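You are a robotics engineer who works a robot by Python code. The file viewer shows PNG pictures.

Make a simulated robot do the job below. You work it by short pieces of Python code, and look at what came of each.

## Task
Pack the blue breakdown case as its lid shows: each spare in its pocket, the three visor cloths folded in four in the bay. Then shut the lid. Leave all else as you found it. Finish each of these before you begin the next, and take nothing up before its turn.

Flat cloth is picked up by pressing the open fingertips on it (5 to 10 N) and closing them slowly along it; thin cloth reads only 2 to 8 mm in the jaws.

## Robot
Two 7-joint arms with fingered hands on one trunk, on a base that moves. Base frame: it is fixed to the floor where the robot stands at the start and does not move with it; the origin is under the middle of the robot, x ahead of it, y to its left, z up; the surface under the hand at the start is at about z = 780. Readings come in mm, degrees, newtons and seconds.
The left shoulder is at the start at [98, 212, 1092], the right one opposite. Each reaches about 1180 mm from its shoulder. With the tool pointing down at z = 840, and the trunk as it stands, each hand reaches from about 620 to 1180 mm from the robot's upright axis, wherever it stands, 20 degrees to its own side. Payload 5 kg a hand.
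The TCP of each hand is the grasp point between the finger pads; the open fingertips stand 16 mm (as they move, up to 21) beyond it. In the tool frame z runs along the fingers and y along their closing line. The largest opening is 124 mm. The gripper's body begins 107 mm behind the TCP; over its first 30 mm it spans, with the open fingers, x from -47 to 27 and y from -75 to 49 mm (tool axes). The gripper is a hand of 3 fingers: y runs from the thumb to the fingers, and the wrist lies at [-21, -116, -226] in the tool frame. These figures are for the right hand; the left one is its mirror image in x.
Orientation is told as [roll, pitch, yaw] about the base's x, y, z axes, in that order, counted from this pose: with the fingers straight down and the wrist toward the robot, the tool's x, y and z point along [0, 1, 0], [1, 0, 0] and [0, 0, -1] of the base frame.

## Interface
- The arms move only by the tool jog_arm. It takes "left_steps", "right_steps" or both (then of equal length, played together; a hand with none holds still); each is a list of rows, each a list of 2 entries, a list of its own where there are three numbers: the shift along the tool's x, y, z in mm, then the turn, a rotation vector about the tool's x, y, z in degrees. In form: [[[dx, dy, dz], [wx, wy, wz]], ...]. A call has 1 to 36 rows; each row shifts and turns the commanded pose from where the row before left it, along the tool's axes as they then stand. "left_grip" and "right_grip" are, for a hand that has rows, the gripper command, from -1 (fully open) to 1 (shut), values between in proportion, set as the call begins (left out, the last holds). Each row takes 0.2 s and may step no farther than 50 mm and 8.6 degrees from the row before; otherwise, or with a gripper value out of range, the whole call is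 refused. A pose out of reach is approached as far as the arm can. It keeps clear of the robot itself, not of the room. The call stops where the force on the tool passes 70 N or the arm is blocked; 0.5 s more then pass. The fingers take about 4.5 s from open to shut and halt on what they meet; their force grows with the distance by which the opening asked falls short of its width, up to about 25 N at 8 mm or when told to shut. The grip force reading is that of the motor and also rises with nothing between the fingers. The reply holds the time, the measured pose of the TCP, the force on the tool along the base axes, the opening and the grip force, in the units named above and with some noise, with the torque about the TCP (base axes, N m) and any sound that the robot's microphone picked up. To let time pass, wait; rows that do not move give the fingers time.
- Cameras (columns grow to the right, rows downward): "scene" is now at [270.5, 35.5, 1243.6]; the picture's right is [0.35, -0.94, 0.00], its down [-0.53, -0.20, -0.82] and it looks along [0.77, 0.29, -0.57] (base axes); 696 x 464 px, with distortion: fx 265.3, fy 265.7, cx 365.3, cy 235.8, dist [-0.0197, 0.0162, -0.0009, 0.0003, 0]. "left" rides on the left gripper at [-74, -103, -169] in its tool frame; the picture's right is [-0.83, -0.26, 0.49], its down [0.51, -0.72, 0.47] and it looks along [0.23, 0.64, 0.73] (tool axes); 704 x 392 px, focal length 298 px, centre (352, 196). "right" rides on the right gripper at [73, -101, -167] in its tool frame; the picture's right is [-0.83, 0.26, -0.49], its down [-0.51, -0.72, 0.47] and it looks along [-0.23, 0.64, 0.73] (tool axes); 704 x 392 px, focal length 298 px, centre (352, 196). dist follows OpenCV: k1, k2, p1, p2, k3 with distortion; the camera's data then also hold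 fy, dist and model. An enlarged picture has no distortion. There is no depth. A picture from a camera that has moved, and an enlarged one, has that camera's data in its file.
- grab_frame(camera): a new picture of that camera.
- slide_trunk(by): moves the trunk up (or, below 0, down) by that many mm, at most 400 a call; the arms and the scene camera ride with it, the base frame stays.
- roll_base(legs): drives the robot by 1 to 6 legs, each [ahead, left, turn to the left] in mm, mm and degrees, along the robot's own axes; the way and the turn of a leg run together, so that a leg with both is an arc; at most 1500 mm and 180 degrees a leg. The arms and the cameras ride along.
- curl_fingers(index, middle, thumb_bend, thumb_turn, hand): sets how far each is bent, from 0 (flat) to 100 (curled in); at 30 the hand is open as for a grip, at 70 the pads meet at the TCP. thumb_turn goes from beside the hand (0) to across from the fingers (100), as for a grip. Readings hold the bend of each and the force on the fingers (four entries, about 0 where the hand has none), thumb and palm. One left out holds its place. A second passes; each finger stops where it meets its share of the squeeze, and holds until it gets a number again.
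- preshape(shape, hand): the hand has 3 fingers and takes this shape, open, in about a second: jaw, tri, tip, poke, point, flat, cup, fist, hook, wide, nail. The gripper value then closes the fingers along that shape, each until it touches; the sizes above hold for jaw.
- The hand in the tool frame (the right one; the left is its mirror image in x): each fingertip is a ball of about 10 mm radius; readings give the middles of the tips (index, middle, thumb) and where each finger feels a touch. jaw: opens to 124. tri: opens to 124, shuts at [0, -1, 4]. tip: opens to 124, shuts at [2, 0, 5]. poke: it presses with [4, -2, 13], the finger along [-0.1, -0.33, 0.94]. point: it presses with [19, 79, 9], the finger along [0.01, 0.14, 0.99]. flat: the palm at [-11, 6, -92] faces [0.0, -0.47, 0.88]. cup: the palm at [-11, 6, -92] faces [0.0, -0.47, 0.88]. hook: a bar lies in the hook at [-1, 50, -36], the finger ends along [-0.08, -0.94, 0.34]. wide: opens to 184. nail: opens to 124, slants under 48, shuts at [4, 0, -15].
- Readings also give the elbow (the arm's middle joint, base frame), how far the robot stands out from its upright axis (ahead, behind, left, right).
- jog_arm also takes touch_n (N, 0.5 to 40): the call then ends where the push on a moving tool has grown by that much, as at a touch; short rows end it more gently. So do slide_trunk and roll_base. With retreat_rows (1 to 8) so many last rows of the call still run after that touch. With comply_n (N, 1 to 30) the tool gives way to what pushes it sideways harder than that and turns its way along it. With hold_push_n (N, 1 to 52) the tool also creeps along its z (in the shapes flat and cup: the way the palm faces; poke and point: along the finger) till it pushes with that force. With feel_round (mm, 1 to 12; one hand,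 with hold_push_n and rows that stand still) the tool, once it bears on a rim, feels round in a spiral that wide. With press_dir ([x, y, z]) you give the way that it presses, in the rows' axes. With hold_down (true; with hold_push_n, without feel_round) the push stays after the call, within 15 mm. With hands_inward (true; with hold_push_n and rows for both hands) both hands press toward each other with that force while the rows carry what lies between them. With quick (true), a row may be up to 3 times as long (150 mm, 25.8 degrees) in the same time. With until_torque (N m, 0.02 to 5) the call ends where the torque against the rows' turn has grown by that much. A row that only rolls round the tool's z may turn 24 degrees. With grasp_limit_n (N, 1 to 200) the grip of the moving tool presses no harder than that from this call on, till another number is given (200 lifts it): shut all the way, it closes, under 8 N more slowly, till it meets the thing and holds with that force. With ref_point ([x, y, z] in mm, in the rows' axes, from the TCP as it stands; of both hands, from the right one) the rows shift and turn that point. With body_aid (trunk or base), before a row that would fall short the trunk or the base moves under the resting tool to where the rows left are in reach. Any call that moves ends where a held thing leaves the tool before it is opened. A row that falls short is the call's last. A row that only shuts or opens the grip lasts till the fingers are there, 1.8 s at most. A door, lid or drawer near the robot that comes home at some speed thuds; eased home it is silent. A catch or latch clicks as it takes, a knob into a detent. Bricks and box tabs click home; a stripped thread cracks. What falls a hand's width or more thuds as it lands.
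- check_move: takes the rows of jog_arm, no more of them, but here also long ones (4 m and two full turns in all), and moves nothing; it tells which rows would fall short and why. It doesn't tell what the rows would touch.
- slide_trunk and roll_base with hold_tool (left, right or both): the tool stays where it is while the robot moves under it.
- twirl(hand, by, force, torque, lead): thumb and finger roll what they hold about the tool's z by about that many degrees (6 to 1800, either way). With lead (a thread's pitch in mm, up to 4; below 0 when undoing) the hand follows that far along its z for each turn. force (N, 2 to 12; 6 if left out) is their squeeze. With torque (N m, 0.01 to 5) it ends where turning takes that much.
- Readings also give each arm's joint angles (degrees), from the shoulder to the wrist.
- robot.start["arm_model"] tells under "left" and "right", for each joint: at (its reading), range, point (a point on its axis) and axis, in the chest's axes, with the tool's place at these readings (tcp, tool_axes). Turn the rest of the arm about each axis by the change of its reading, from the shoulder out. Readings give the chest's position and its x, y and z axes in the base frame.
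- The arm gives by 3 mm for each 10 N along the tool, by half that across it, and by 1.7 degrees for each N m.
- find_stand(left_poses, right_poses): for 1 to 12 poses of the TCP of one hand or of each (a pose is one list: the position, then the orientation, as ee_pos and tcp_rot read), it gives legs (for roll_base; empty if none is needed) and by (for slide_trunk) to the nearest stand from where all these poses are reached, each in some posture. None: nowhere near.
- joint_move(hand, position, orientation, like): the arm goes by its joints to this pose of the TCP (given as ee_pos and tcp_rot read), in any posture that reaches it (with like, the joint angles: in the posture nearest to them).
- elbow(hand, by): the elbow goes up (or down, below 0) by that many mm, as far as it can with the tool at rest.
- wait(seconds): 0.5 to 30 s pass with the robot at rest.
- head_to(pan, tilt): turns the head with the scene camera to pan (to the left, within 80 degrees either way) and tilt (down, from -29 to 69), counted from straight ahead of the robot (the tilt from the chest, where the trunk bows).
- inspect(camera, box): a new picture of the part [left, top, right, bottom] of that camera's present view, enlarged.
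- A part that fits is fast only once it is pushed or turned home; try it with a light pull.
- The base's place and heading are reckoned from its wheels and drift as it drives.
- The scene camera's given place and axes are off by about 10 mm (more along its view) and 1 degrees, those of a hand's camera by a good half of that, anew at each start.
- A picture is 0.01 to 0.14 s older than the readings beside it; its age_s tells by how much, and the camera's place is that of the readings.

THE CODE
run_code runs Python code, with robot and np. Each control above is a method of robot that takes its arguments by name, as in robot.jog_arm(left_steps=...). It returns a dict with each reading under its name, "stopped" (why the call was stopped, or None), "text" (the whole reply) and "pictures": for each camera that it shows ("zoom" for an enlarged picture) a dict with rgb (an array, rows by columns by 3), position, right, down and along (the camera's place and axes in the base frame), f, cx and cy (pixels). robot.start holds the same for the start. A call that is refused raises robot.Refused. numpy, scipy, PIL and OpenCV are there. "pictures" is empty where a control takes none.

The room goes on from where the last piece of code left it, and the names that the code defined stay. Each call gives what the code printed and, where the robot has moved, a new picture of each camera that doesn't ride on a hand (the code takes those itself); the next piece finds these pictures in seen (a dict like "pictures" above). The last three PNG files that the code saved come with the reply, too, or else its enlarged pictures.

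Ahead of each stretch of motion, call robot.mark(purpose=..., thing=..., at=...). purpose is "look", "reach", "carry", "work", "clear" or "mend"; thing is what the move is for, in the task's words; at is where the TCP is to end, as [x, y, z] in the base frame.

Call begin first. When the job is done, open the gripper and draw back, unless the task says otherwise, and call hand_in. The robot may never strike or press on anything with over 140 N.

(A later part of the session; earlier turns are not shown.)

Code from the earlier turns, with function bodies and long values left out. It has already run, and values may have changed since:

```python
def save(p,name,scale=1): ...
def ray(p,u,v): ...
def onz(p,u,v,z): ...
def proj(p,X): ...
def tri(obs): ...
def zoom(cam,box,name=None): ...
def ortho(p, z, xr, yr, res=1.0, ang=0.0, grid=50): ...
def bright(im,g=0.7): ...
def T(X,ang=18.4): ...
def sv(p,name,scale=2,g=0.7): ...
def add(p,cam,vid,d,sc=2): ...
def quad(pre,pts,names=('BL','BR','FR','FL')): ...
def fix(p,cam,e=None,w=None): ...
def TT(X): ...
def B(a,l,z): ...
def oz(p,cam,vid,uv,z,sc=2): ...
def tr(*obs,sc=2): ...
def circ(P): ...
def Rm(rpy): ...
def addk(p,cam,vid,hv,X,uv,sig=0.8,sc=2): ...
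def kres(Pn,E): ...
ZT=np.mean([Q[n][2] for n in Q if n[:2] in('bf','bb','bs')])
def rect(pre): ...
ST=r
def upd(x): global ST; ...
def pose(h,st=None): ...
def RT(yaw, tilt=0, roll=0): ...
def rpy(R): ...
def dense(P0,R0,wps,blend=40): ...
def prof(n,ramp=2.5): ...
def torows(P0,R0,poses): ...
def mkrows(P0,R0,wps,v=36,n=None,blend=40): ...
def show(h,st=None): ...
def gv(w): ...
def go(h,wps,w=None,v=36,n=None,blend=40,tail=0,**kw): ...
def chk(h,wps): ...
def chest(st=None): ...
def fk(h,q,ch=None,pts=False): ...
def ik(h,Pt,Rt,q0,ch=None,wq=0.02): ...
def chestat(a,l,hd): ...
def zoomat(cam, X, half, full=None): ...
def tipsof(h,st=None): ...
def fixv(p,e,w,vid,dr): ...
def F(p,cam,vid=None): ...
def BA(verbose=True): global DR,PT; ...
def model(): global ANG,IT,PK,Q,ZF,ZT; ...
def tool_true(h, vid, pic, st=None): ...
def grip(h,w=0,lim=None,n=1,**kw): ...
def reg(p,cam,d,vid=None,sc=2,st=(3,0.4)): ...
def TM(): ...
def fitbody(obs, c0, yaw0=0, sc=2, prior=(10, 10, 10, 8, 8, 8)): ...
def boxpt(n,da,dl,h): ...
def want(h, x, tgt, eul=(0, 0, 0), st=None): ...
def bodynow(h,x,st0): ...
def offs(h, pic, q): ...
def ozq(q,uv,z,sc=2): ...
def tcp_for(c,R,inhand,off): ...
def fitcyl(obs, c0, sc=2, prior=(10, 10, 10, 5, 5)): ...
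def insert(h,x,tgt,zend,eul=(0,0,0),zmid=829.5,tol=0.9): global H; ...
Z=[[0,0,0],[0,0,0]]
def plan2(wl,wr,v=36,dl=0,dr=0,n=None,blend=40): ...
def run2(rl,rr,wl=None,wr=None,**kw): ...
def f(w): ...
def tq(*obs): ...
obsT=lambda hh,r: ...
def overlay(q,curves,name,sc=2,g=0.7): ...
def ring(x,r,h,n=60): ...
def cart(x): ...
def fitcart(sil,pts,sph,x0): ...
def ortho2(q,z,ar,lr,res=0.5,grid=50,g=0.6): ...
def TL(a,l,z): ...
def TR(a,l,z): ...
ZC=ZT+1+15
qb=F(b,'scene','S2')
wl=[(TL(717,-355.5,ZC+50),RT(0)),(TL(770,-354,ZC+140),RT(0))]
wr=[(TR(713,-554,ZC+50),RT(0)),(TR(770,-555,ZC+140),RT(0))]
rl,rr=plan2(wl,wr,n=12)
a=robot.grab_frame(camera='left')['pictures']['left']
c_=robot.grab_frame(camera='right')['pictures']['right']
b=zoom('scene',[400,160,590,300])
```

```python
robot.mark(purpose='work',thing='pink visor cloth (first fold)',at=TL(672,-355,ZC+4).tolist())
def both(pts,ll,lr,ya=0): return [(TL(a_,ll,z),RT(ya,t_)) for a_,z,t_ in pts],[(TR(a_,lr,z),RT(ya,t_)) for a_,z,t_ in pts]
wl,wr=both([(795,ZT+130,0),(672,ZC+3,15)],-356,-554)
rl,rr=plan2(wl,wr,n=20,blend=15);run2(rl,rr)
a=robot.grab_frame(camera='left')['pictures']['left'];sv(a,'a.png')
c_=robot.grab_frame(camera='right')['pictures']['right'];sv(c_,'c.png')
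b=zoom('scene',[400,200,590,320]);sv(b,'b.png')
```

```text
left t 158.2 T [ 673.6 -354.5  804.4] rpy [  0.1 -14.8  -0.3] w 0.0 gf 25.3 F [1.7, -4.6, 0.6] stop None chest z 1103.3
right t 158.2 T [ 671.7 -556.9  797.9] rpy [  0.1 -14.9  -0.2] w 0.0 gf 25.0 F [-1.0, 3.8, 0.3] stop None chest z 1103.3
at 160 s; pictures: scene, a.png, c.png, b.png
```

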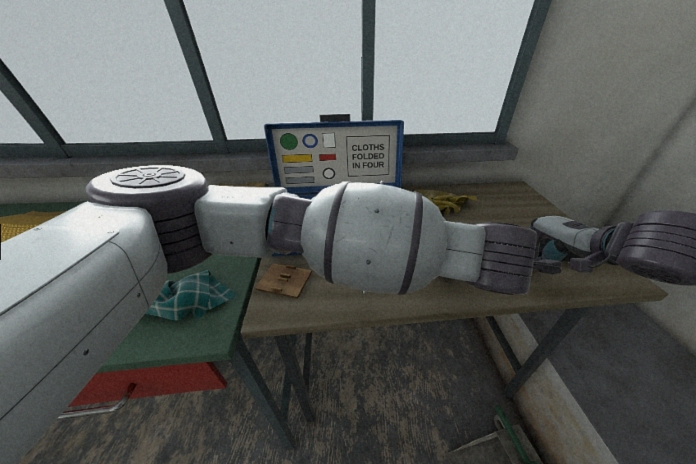

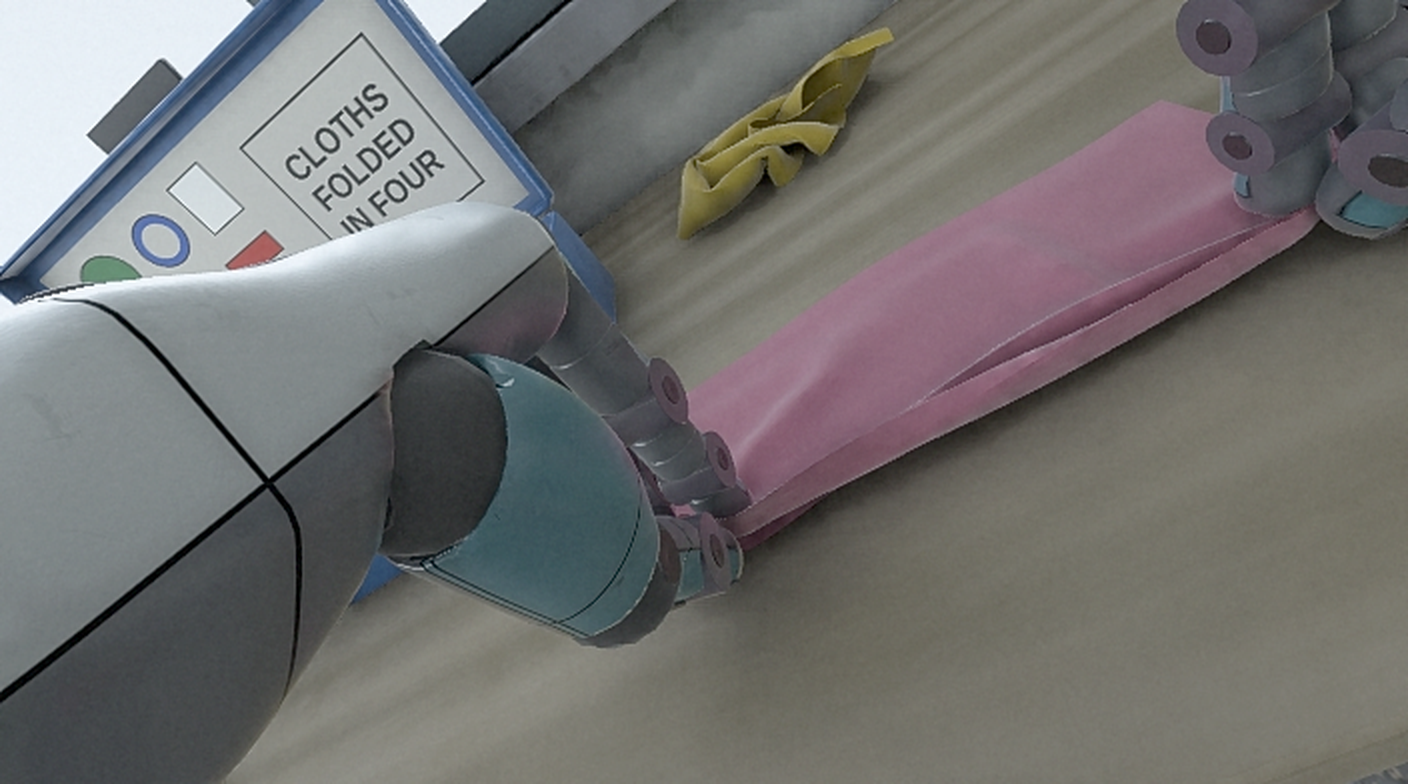

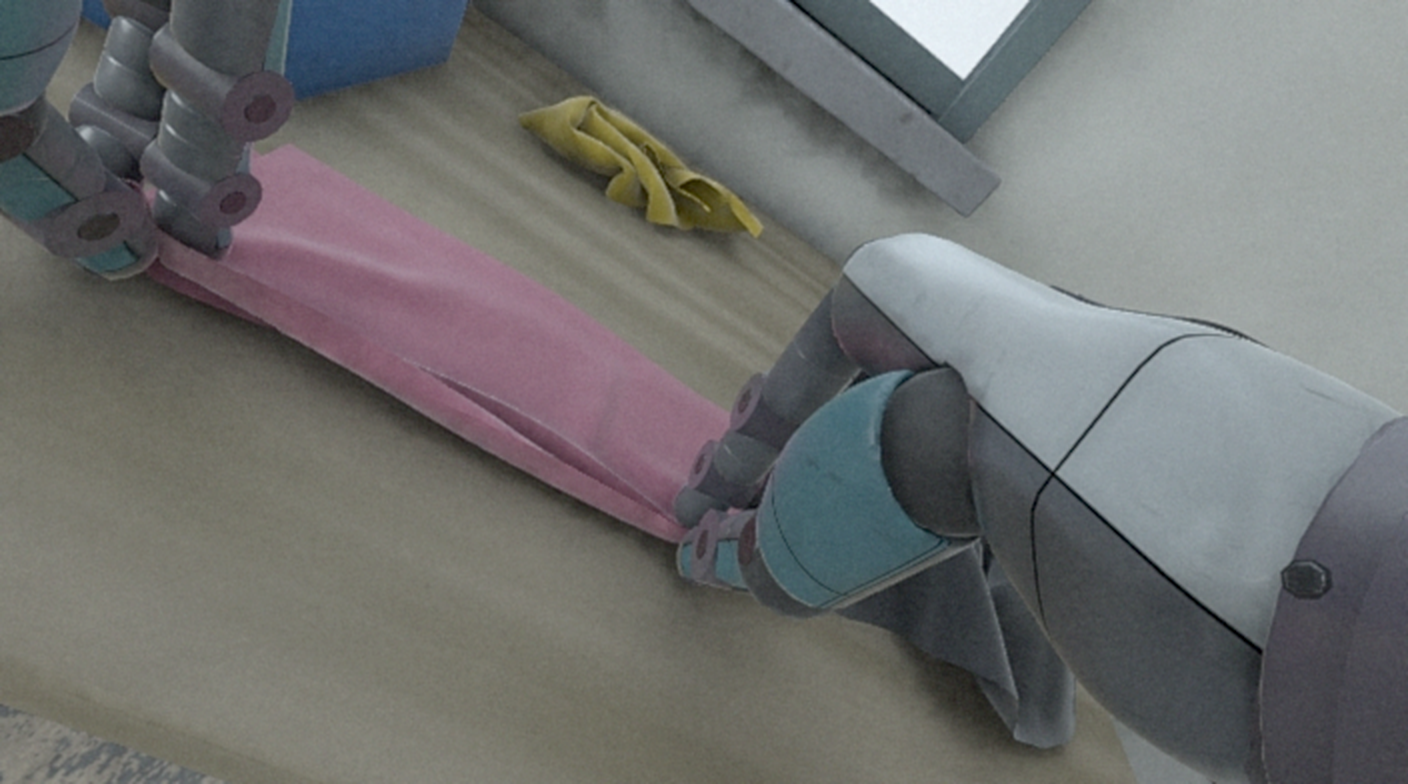

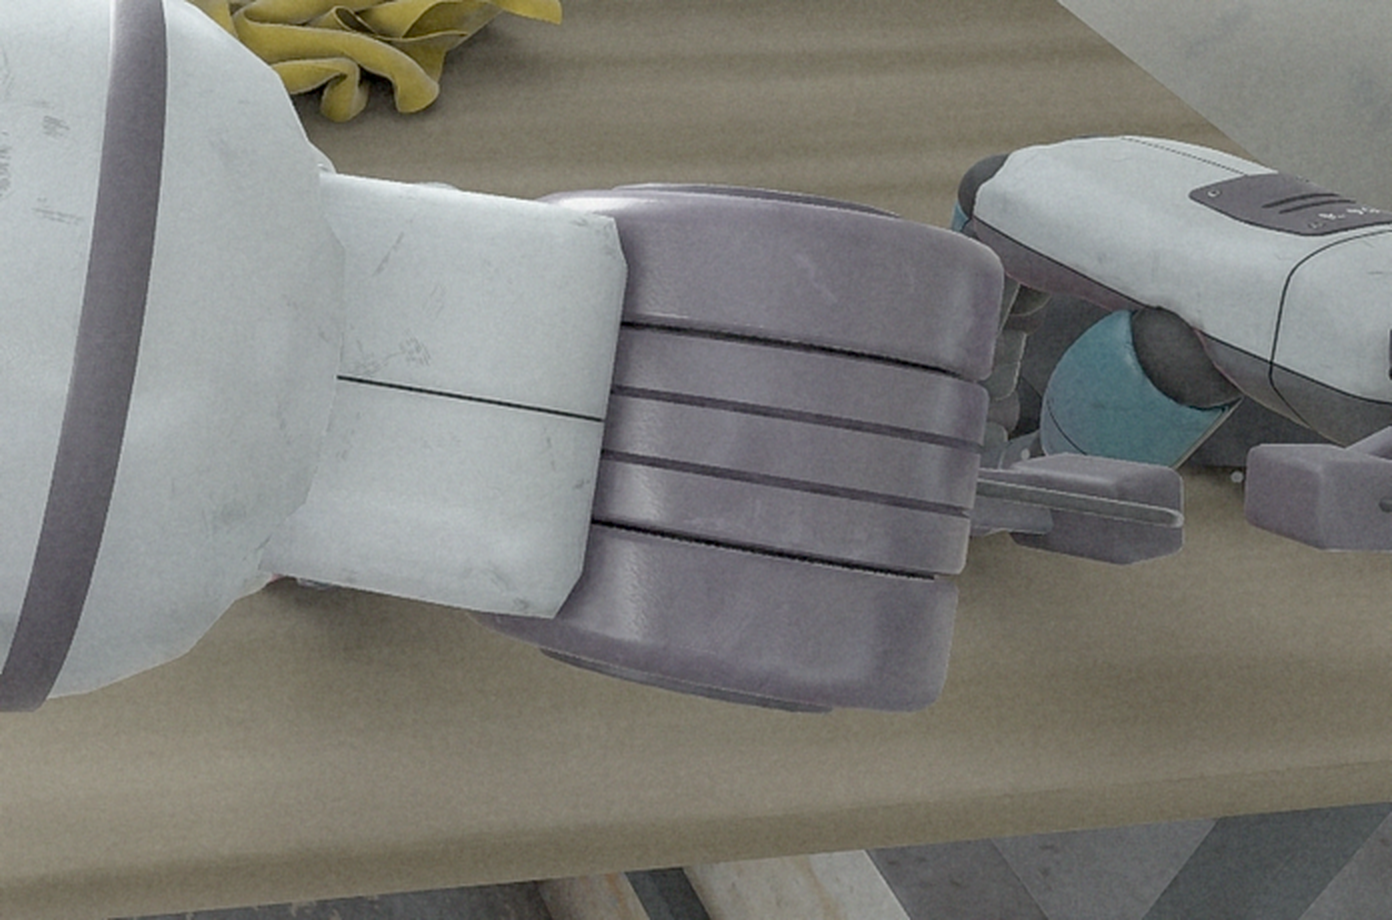

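```python
robot.mark(purpose='clear',thing='pink visor cloth',at=TL(680,-400,900).tolist())
wl,wr=both([(655,ZC+8,15)],-356,-554)
rl,rr=plan2(wl,wr,n=6);run2(rl,rr,wl=30,wr=30)
wl=[(TL(635,-356,ZC+25),RT(0,15)),(TL(670,-370,ZC+110),RT(-45))]
wr=[(TR(635,-554,ZC+25),RT(0,15)),(TR(700,-660,ZC+170),RT(0))]
rl,rr=plan2(wl,wr,n=14);run2(rl,rr,wl=55,wr=55)
a=robot.grab_frame(camera='left')['pictures']['left'];sv(a,'a.png')
c_=robot.grab_frame(camera='right')['pictures']['right'];sv(c_,'c.png')
b=zoom('scene',[400,200,590,320]);sv(b,'b.png')
```

```text
left t 161.6 T [ 655.9 -355.3  807.2] rpy [  0.1 -14.9   0.2] w 31.1 gf 0.0 F [0.3, 0.1, 0.1] stop None chest z 1102.5
right t 161.6 T [ 652.9 -557.6  801.6] rpy [  0.  -14.9  -0.1] w 30.2 gf 0.1 F [0.4, -0.5, 0.0] stop None chest z 1102.5
left t 164.9 T [ 671.8 -369.5  911.1] rpy [  0.1  -0.2 -44.9] w 54.5 gf 0.1 F [0.2, -0.3, -0.1] stop None chest z 1104.5
right t 164.9 T [ 699.8 -662.   964.1] rpy [ 0.  -0.4  0.4] w 54.0 gf 0.1 F [0.1, -0.5, -0.4] stop None chest z 1104.5
at 165 s; pictures: scene, a.png, c.png, b.png
```

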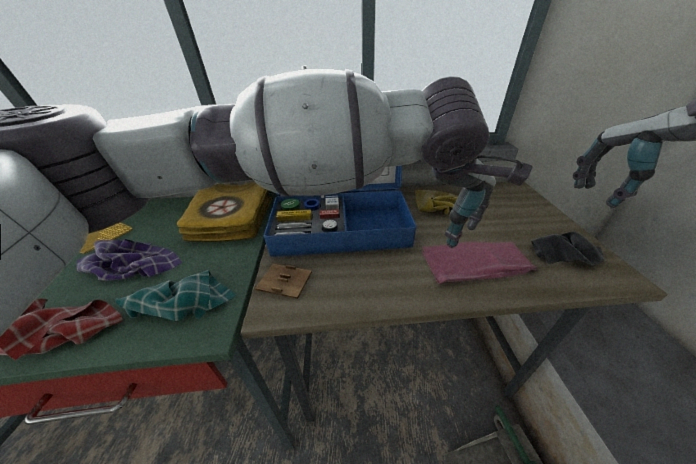

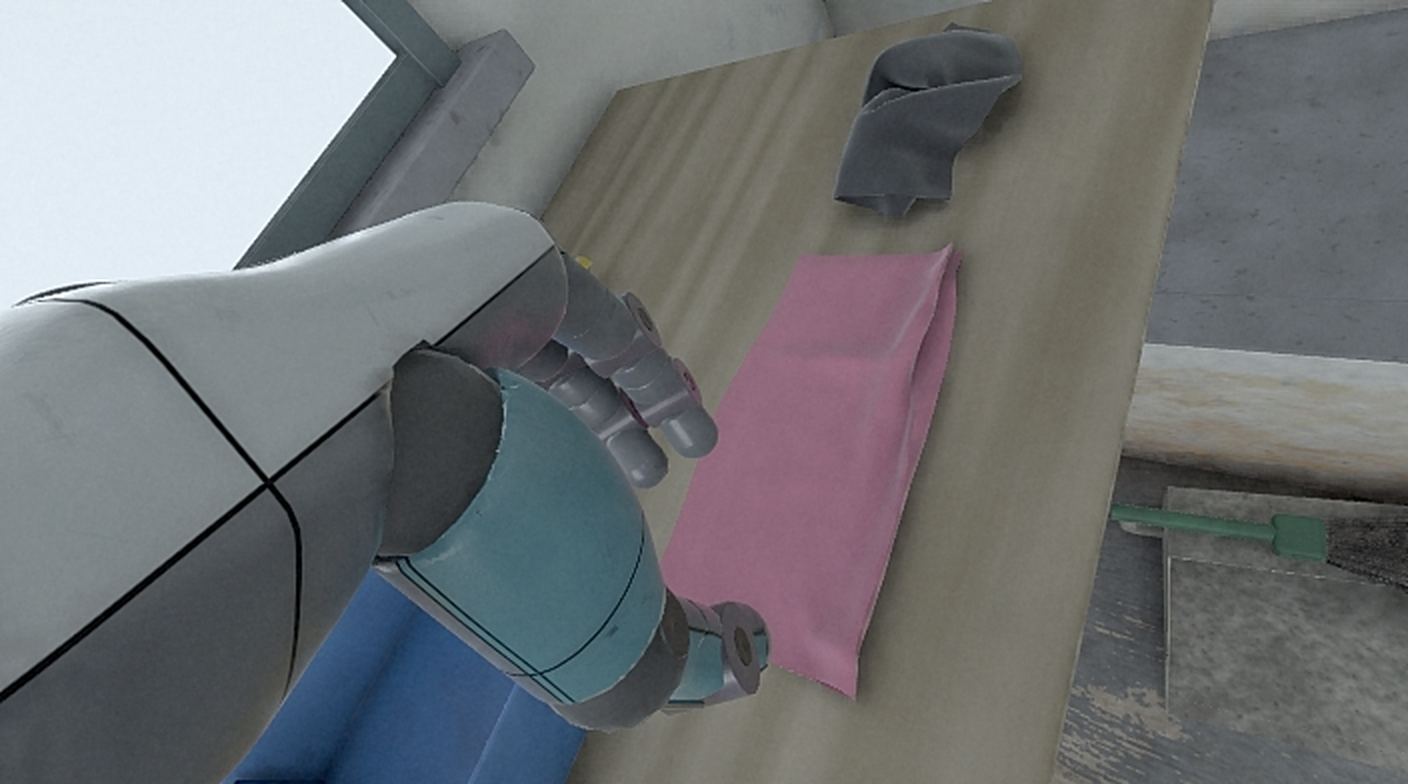

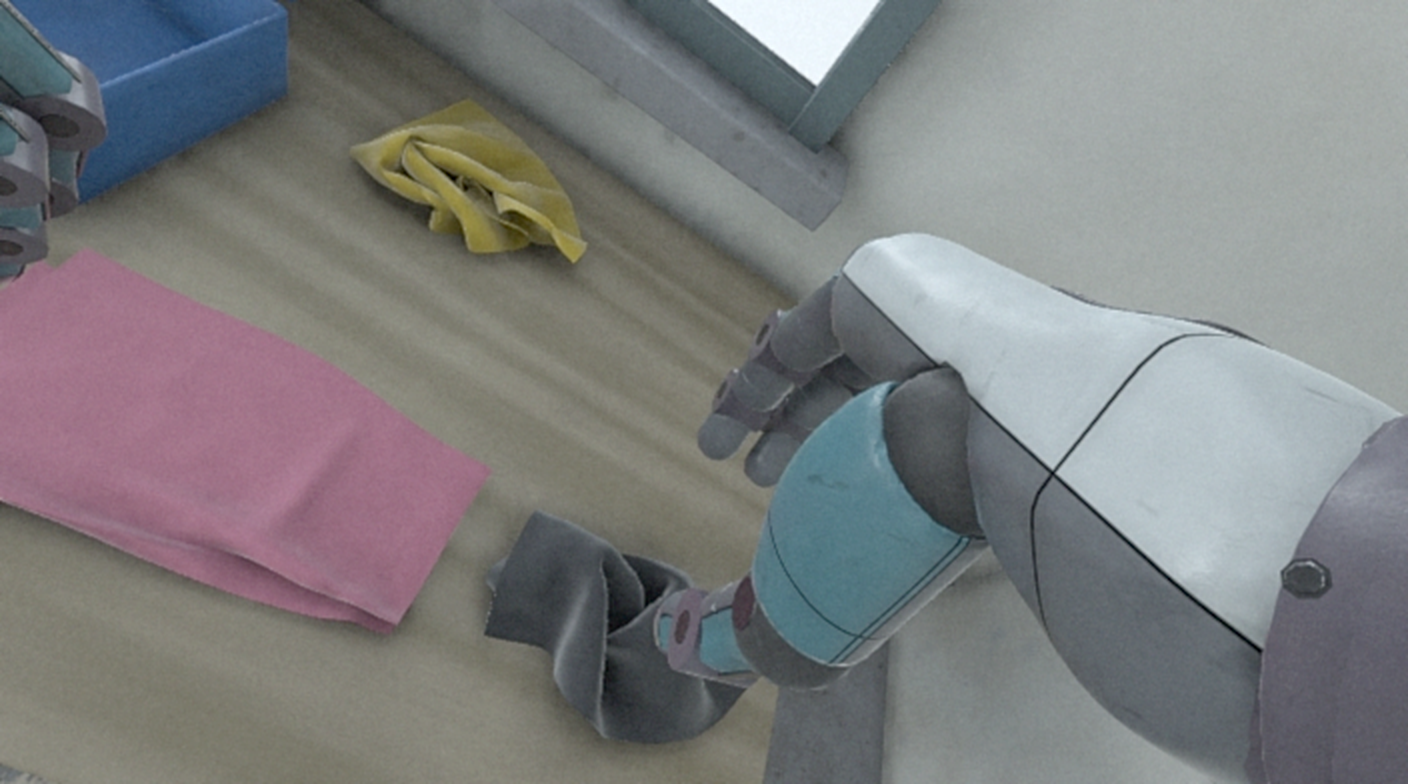

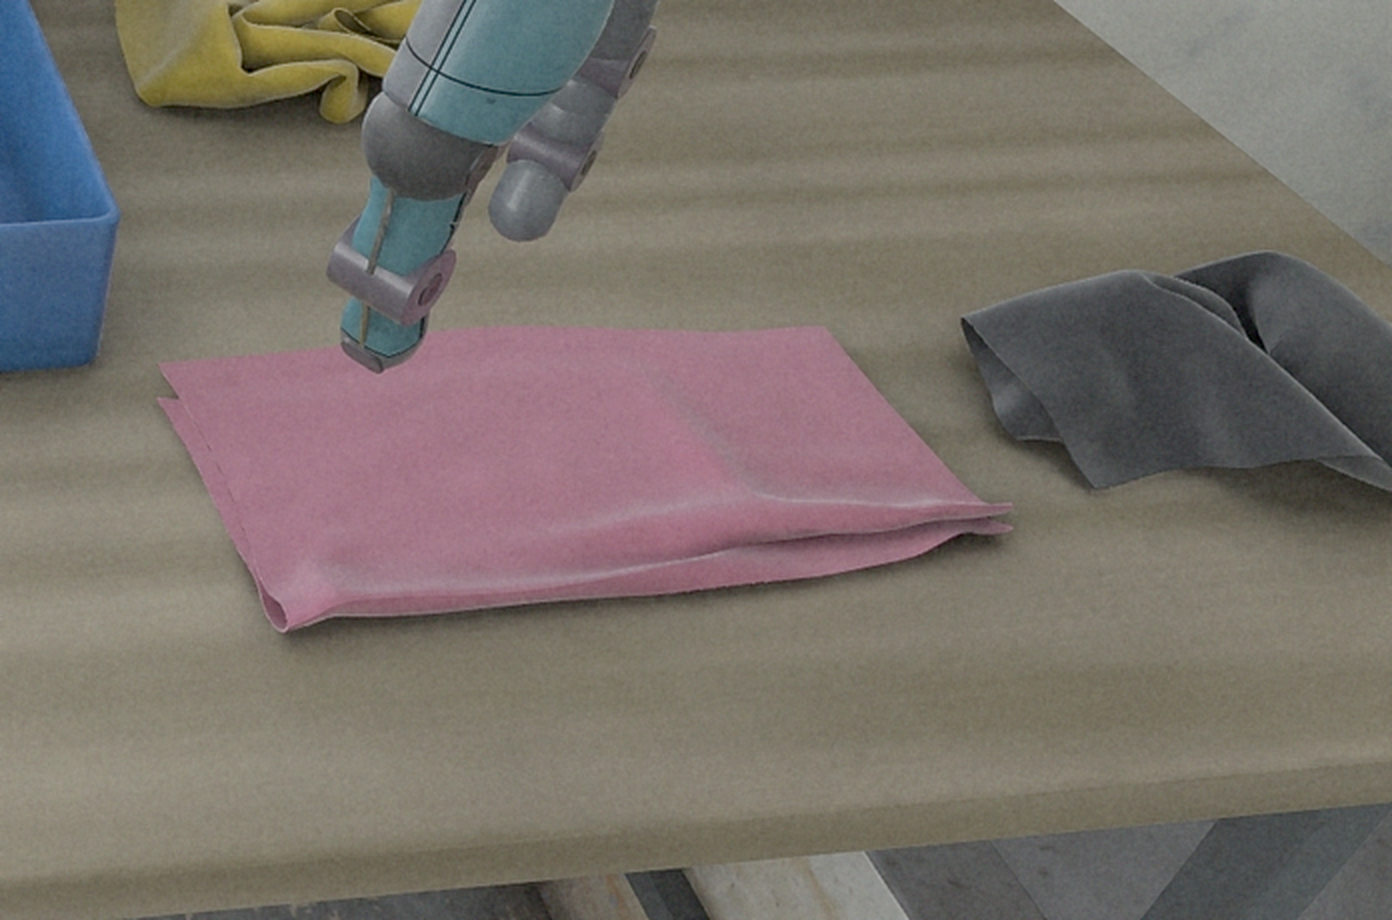

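```python
qb=F(b,'scene','S2')
for uv in [(159,364),(157,398),(825,326),(1012,504),(1013,529),(285,632),(520,326),(650,592)]: print(uv,ozq(qb,uv,ZT+2))
z1=zoomat('left',B(710,-560,785),90);sv(z1,'a.png',2,.8)
z2=zoomat('right',B(720,-500,785),150);sv(z2,'c.png',2,.8)
z3=zoomat('scene',B(710,-350,785),80);sv(z3,'b.png',2,.8)
```

```text
(159, 364) [ 769.6 -331.   780.9]
(157, 398) [ 751.9 -325.4  780.9]
(825, 326) [ 766.2 -578.6  780.9]
(1012, 504) [ 672.9 -590.4  780.9]
(1013, 529) [ 662.1 -583.8  780.9]
(285, 632) [ 643.1 -335.7  780.9]
(520, 326) [ 777.3 -467.8  780.9]
(650, 592) [ 647.7 -454.2  780.9]
at 165 s; pictures: a.png, c.png, b.png
```

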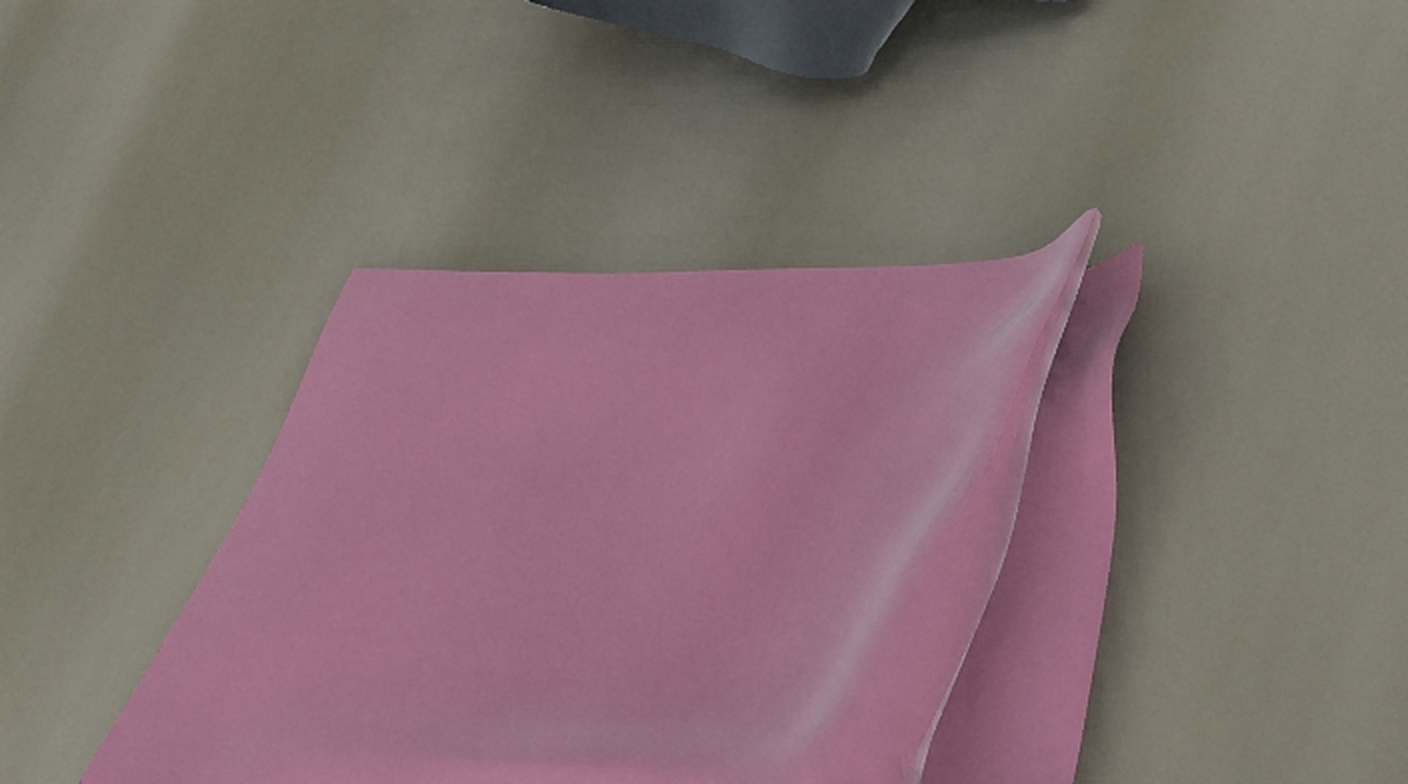

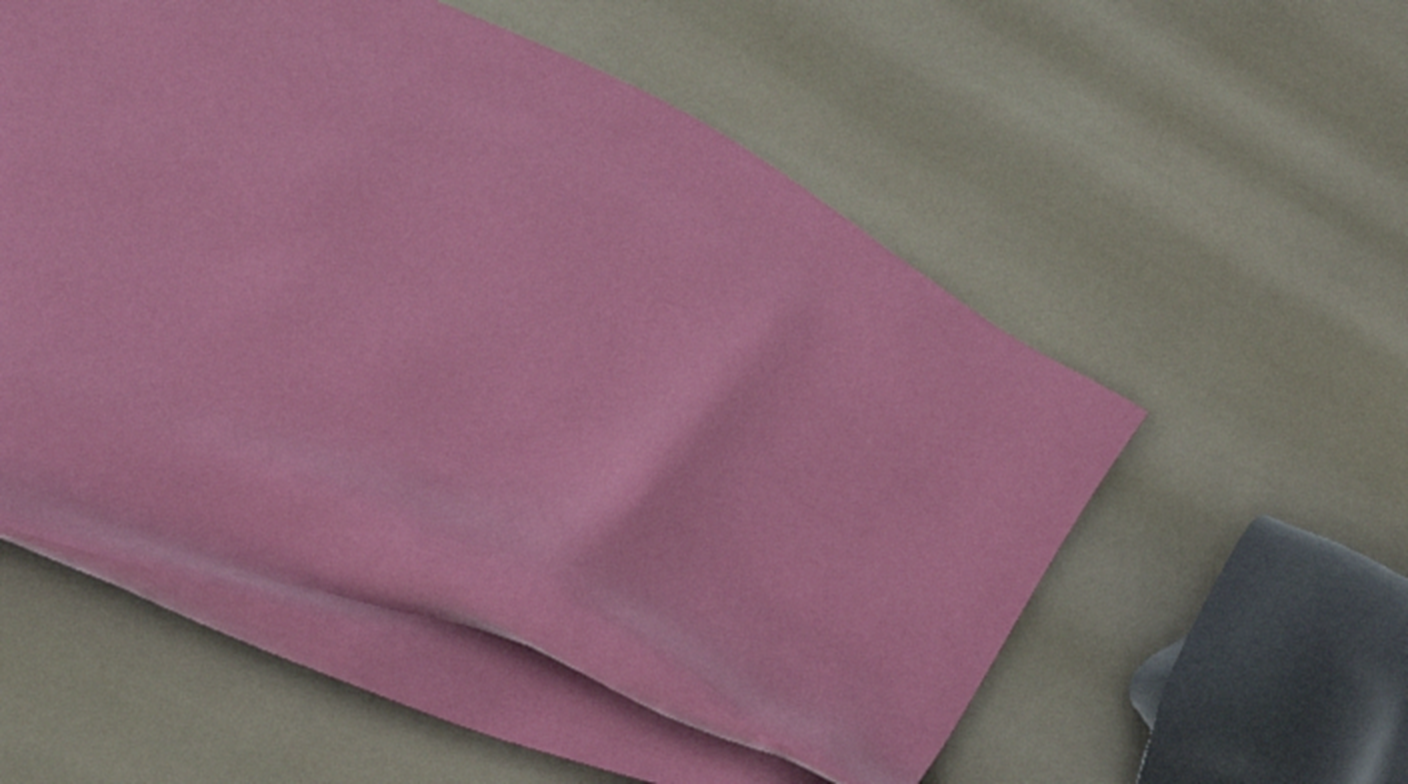

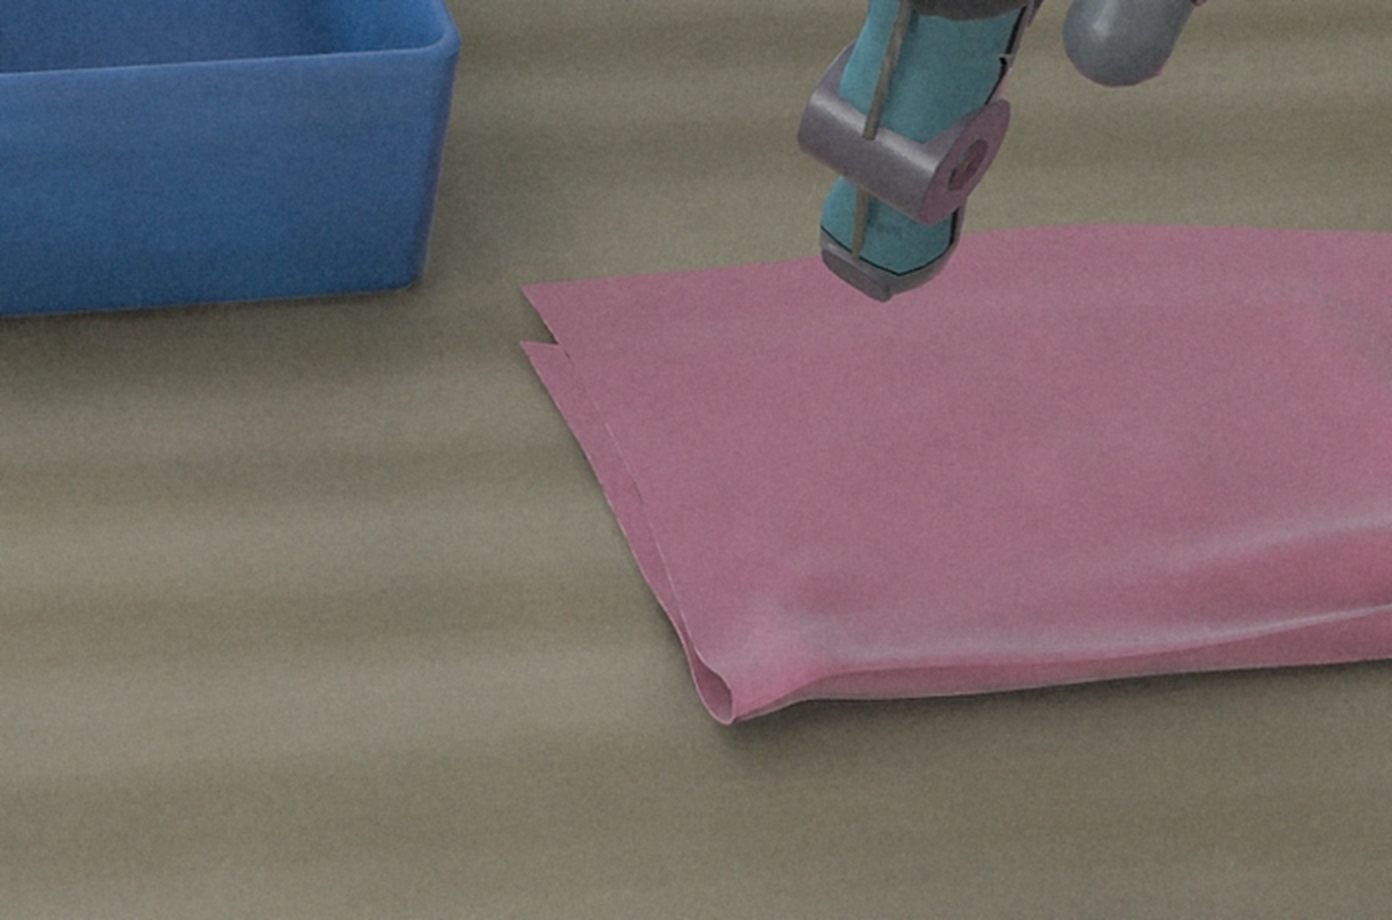

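```python
robot.mark(purpose='reach',thing='pink visor cloth (middle of the strip)',at=TL(703,-449,ZC).tolist())
go('left',[(TL(703,-449,ZC+50),RT(-90)),(TL(703,-449,ZC+7),RT(-90))],w=48,v=22)
def pinch(hs,force=7,n1=7,n2=13):
    x=upd(robot.jog_arm(**{h+'_steps':[Z]*n1 for h in hs},hold_push_n=force))
    for h in hs: show(h)
    if all(force-3.5<ST[h+'_ft_force'][2]<force+4 for h in hs):
        x=upd(robot.jog_arm(**{h+'_steps':[Z]*n2 for h in hs},**{h+'_grip':1 for h in hs},hold_push_n=force))
        for h in hs: show(h);print('  ',ST[h+'_fingertips'],ST[h+'_finger forces'])
def pics(box=[400,200,590,320],g=.7):
    global a,b,c_
    a=robot.grab_frame(camera='left')['pictures']['left'];sv(a,'a.png',2,g)
    c_=robot.grab_frame(camera='right')['pictures']['right'];sv(c_,'c.png',2,g)
    b=zoom('scene',box);sv(b,'b.png',2,g)
robot.mark(purpose='work',thing='pink visor cloth (pinch)',at=TL(703,-449,ZC).tolist())
pinch(['left'],8)
pics()
```

```text
left t 168.1 T [ 703.8 -448.9  807.8] rpy [ -0.1  -0.2 -90.4] w 48.9 gf 0.1 F [0.1, -0.1, -0.1] stop None chest z 1103.3
left t 170.0 T [ 703.7 -448.6  799.3] rpy [  0.1  -0.1 -90.4] w 48.4 gf 0.0 F [0.8, -0.3, 9.0] stop None chest z 1103.3
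left t 175.1 T [ 703.4 -448.8  800.3] rpy [  0.1  -0.3 -90.4] w 0.0 gf 24.6 F [-1.2, -0.9, 8.3] stop None chest z 1103.3
   [[-7.5, 4.6, 6.2], [15.8, 1.0, 4.1], [-0.2, -13.2, 5.6]] [0.0, 0.1, 0.0, 0.0, 0.3, 0.0]
at 176 s; pictures: scene, a.png, c.png, b.png
```

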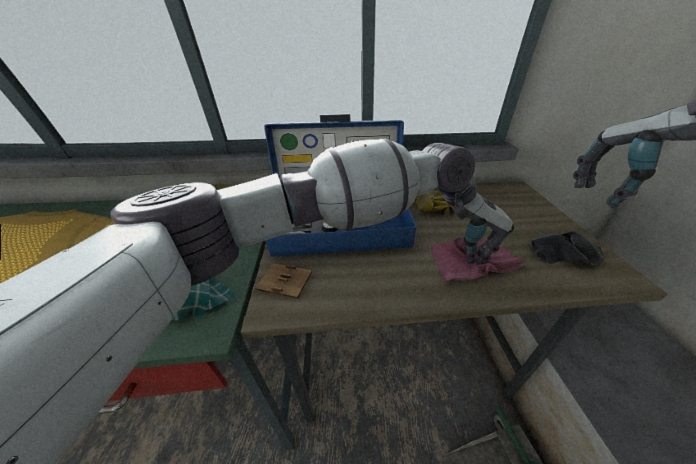

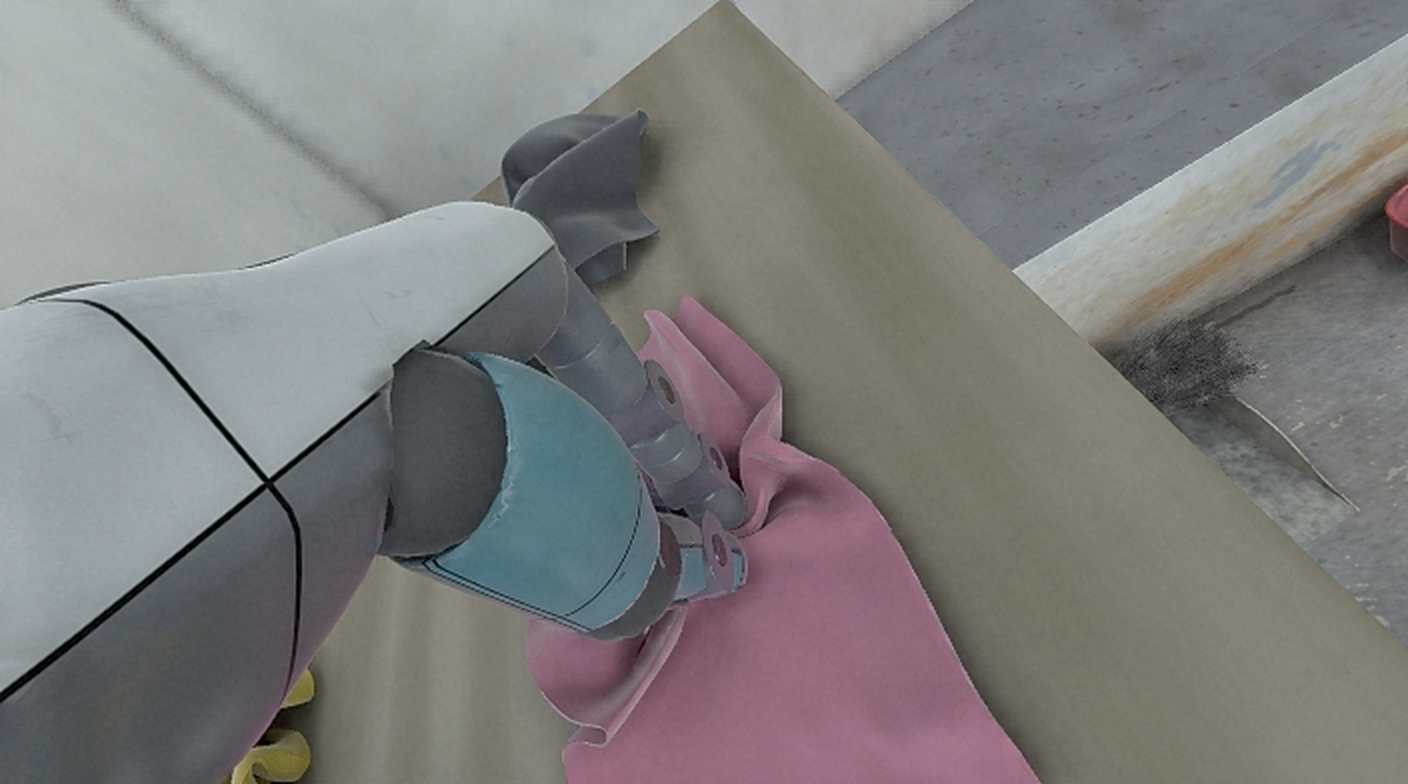

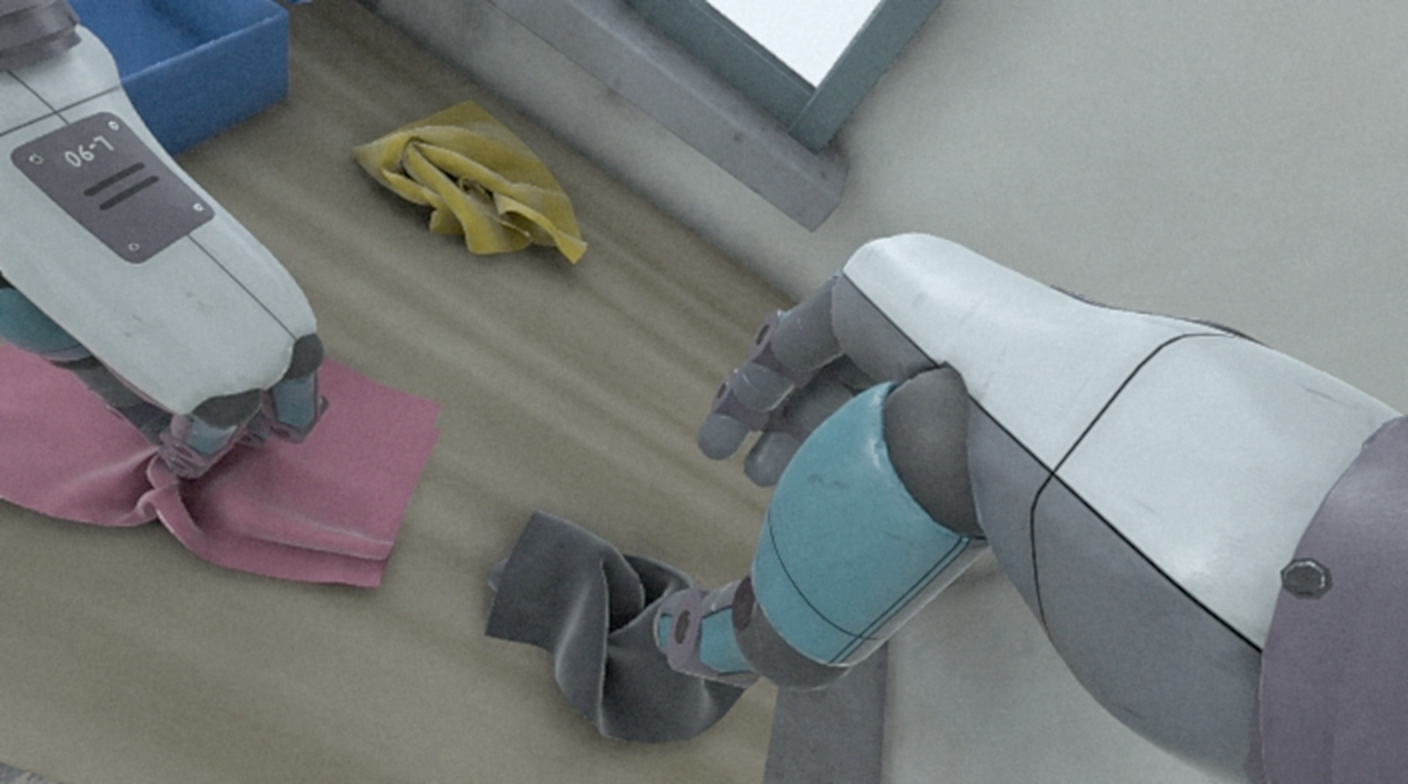

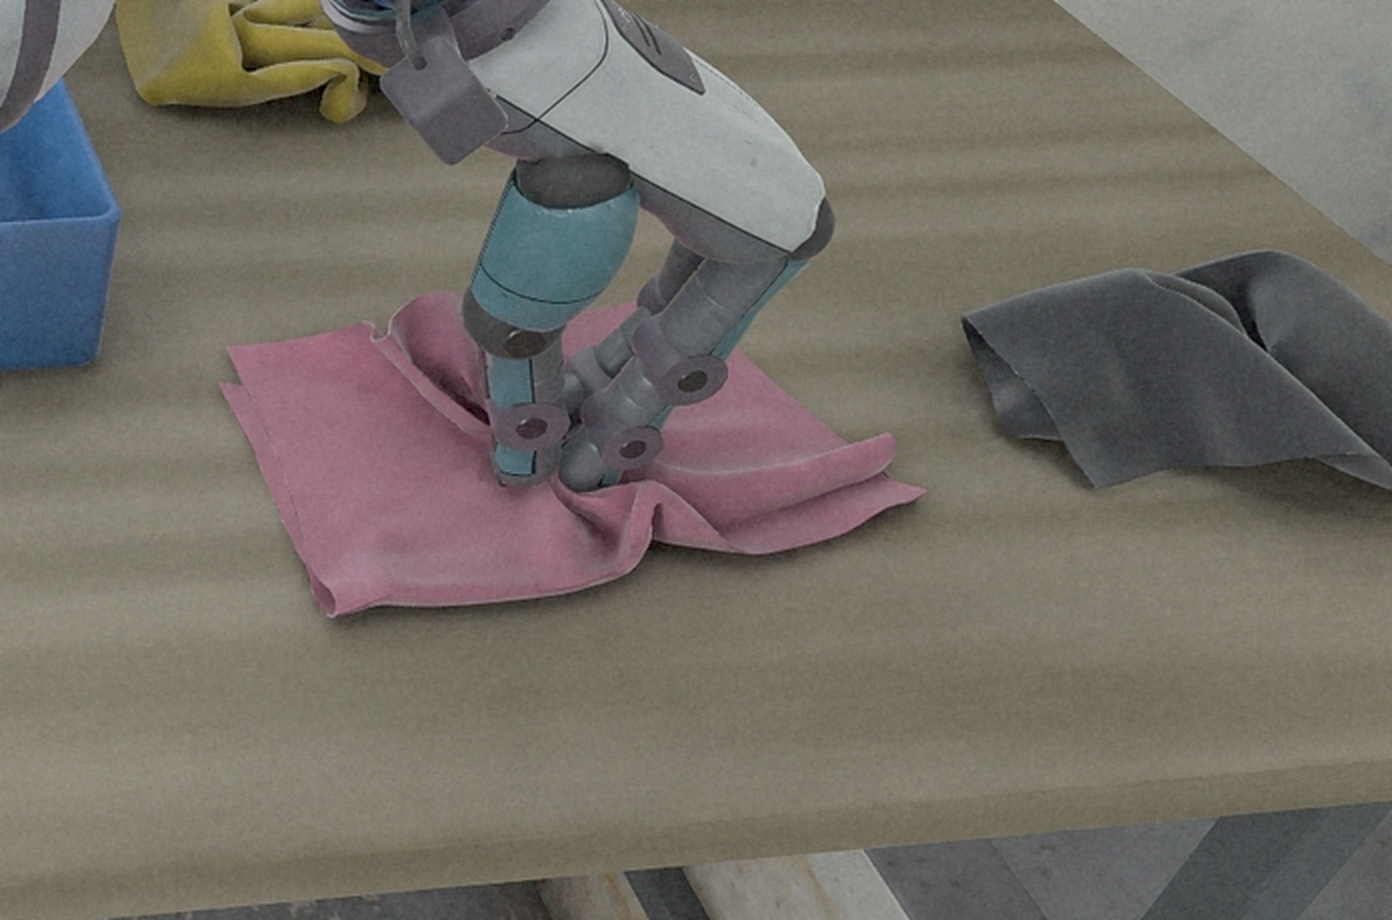

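```python
robot.mark(purpose='work',thing='pink visor cloth (second fold)',at=TL(703,-440,ZC+140).tolist())
go('left',[(TL(703,-446,ZC+140),RT(-90))],v=16)
pics([400,140,590,300])
```

```text
left t 178.2 T [ 705.1 -445.5  936.2] rpy [  0.1   0.3 -89.8] w 0.0 gf 25.1 F [-0.3, 0.0, -0.3] stop None chest z 1103.5
at 180 s; pictures: scene, a.png, c.png, b.png
```

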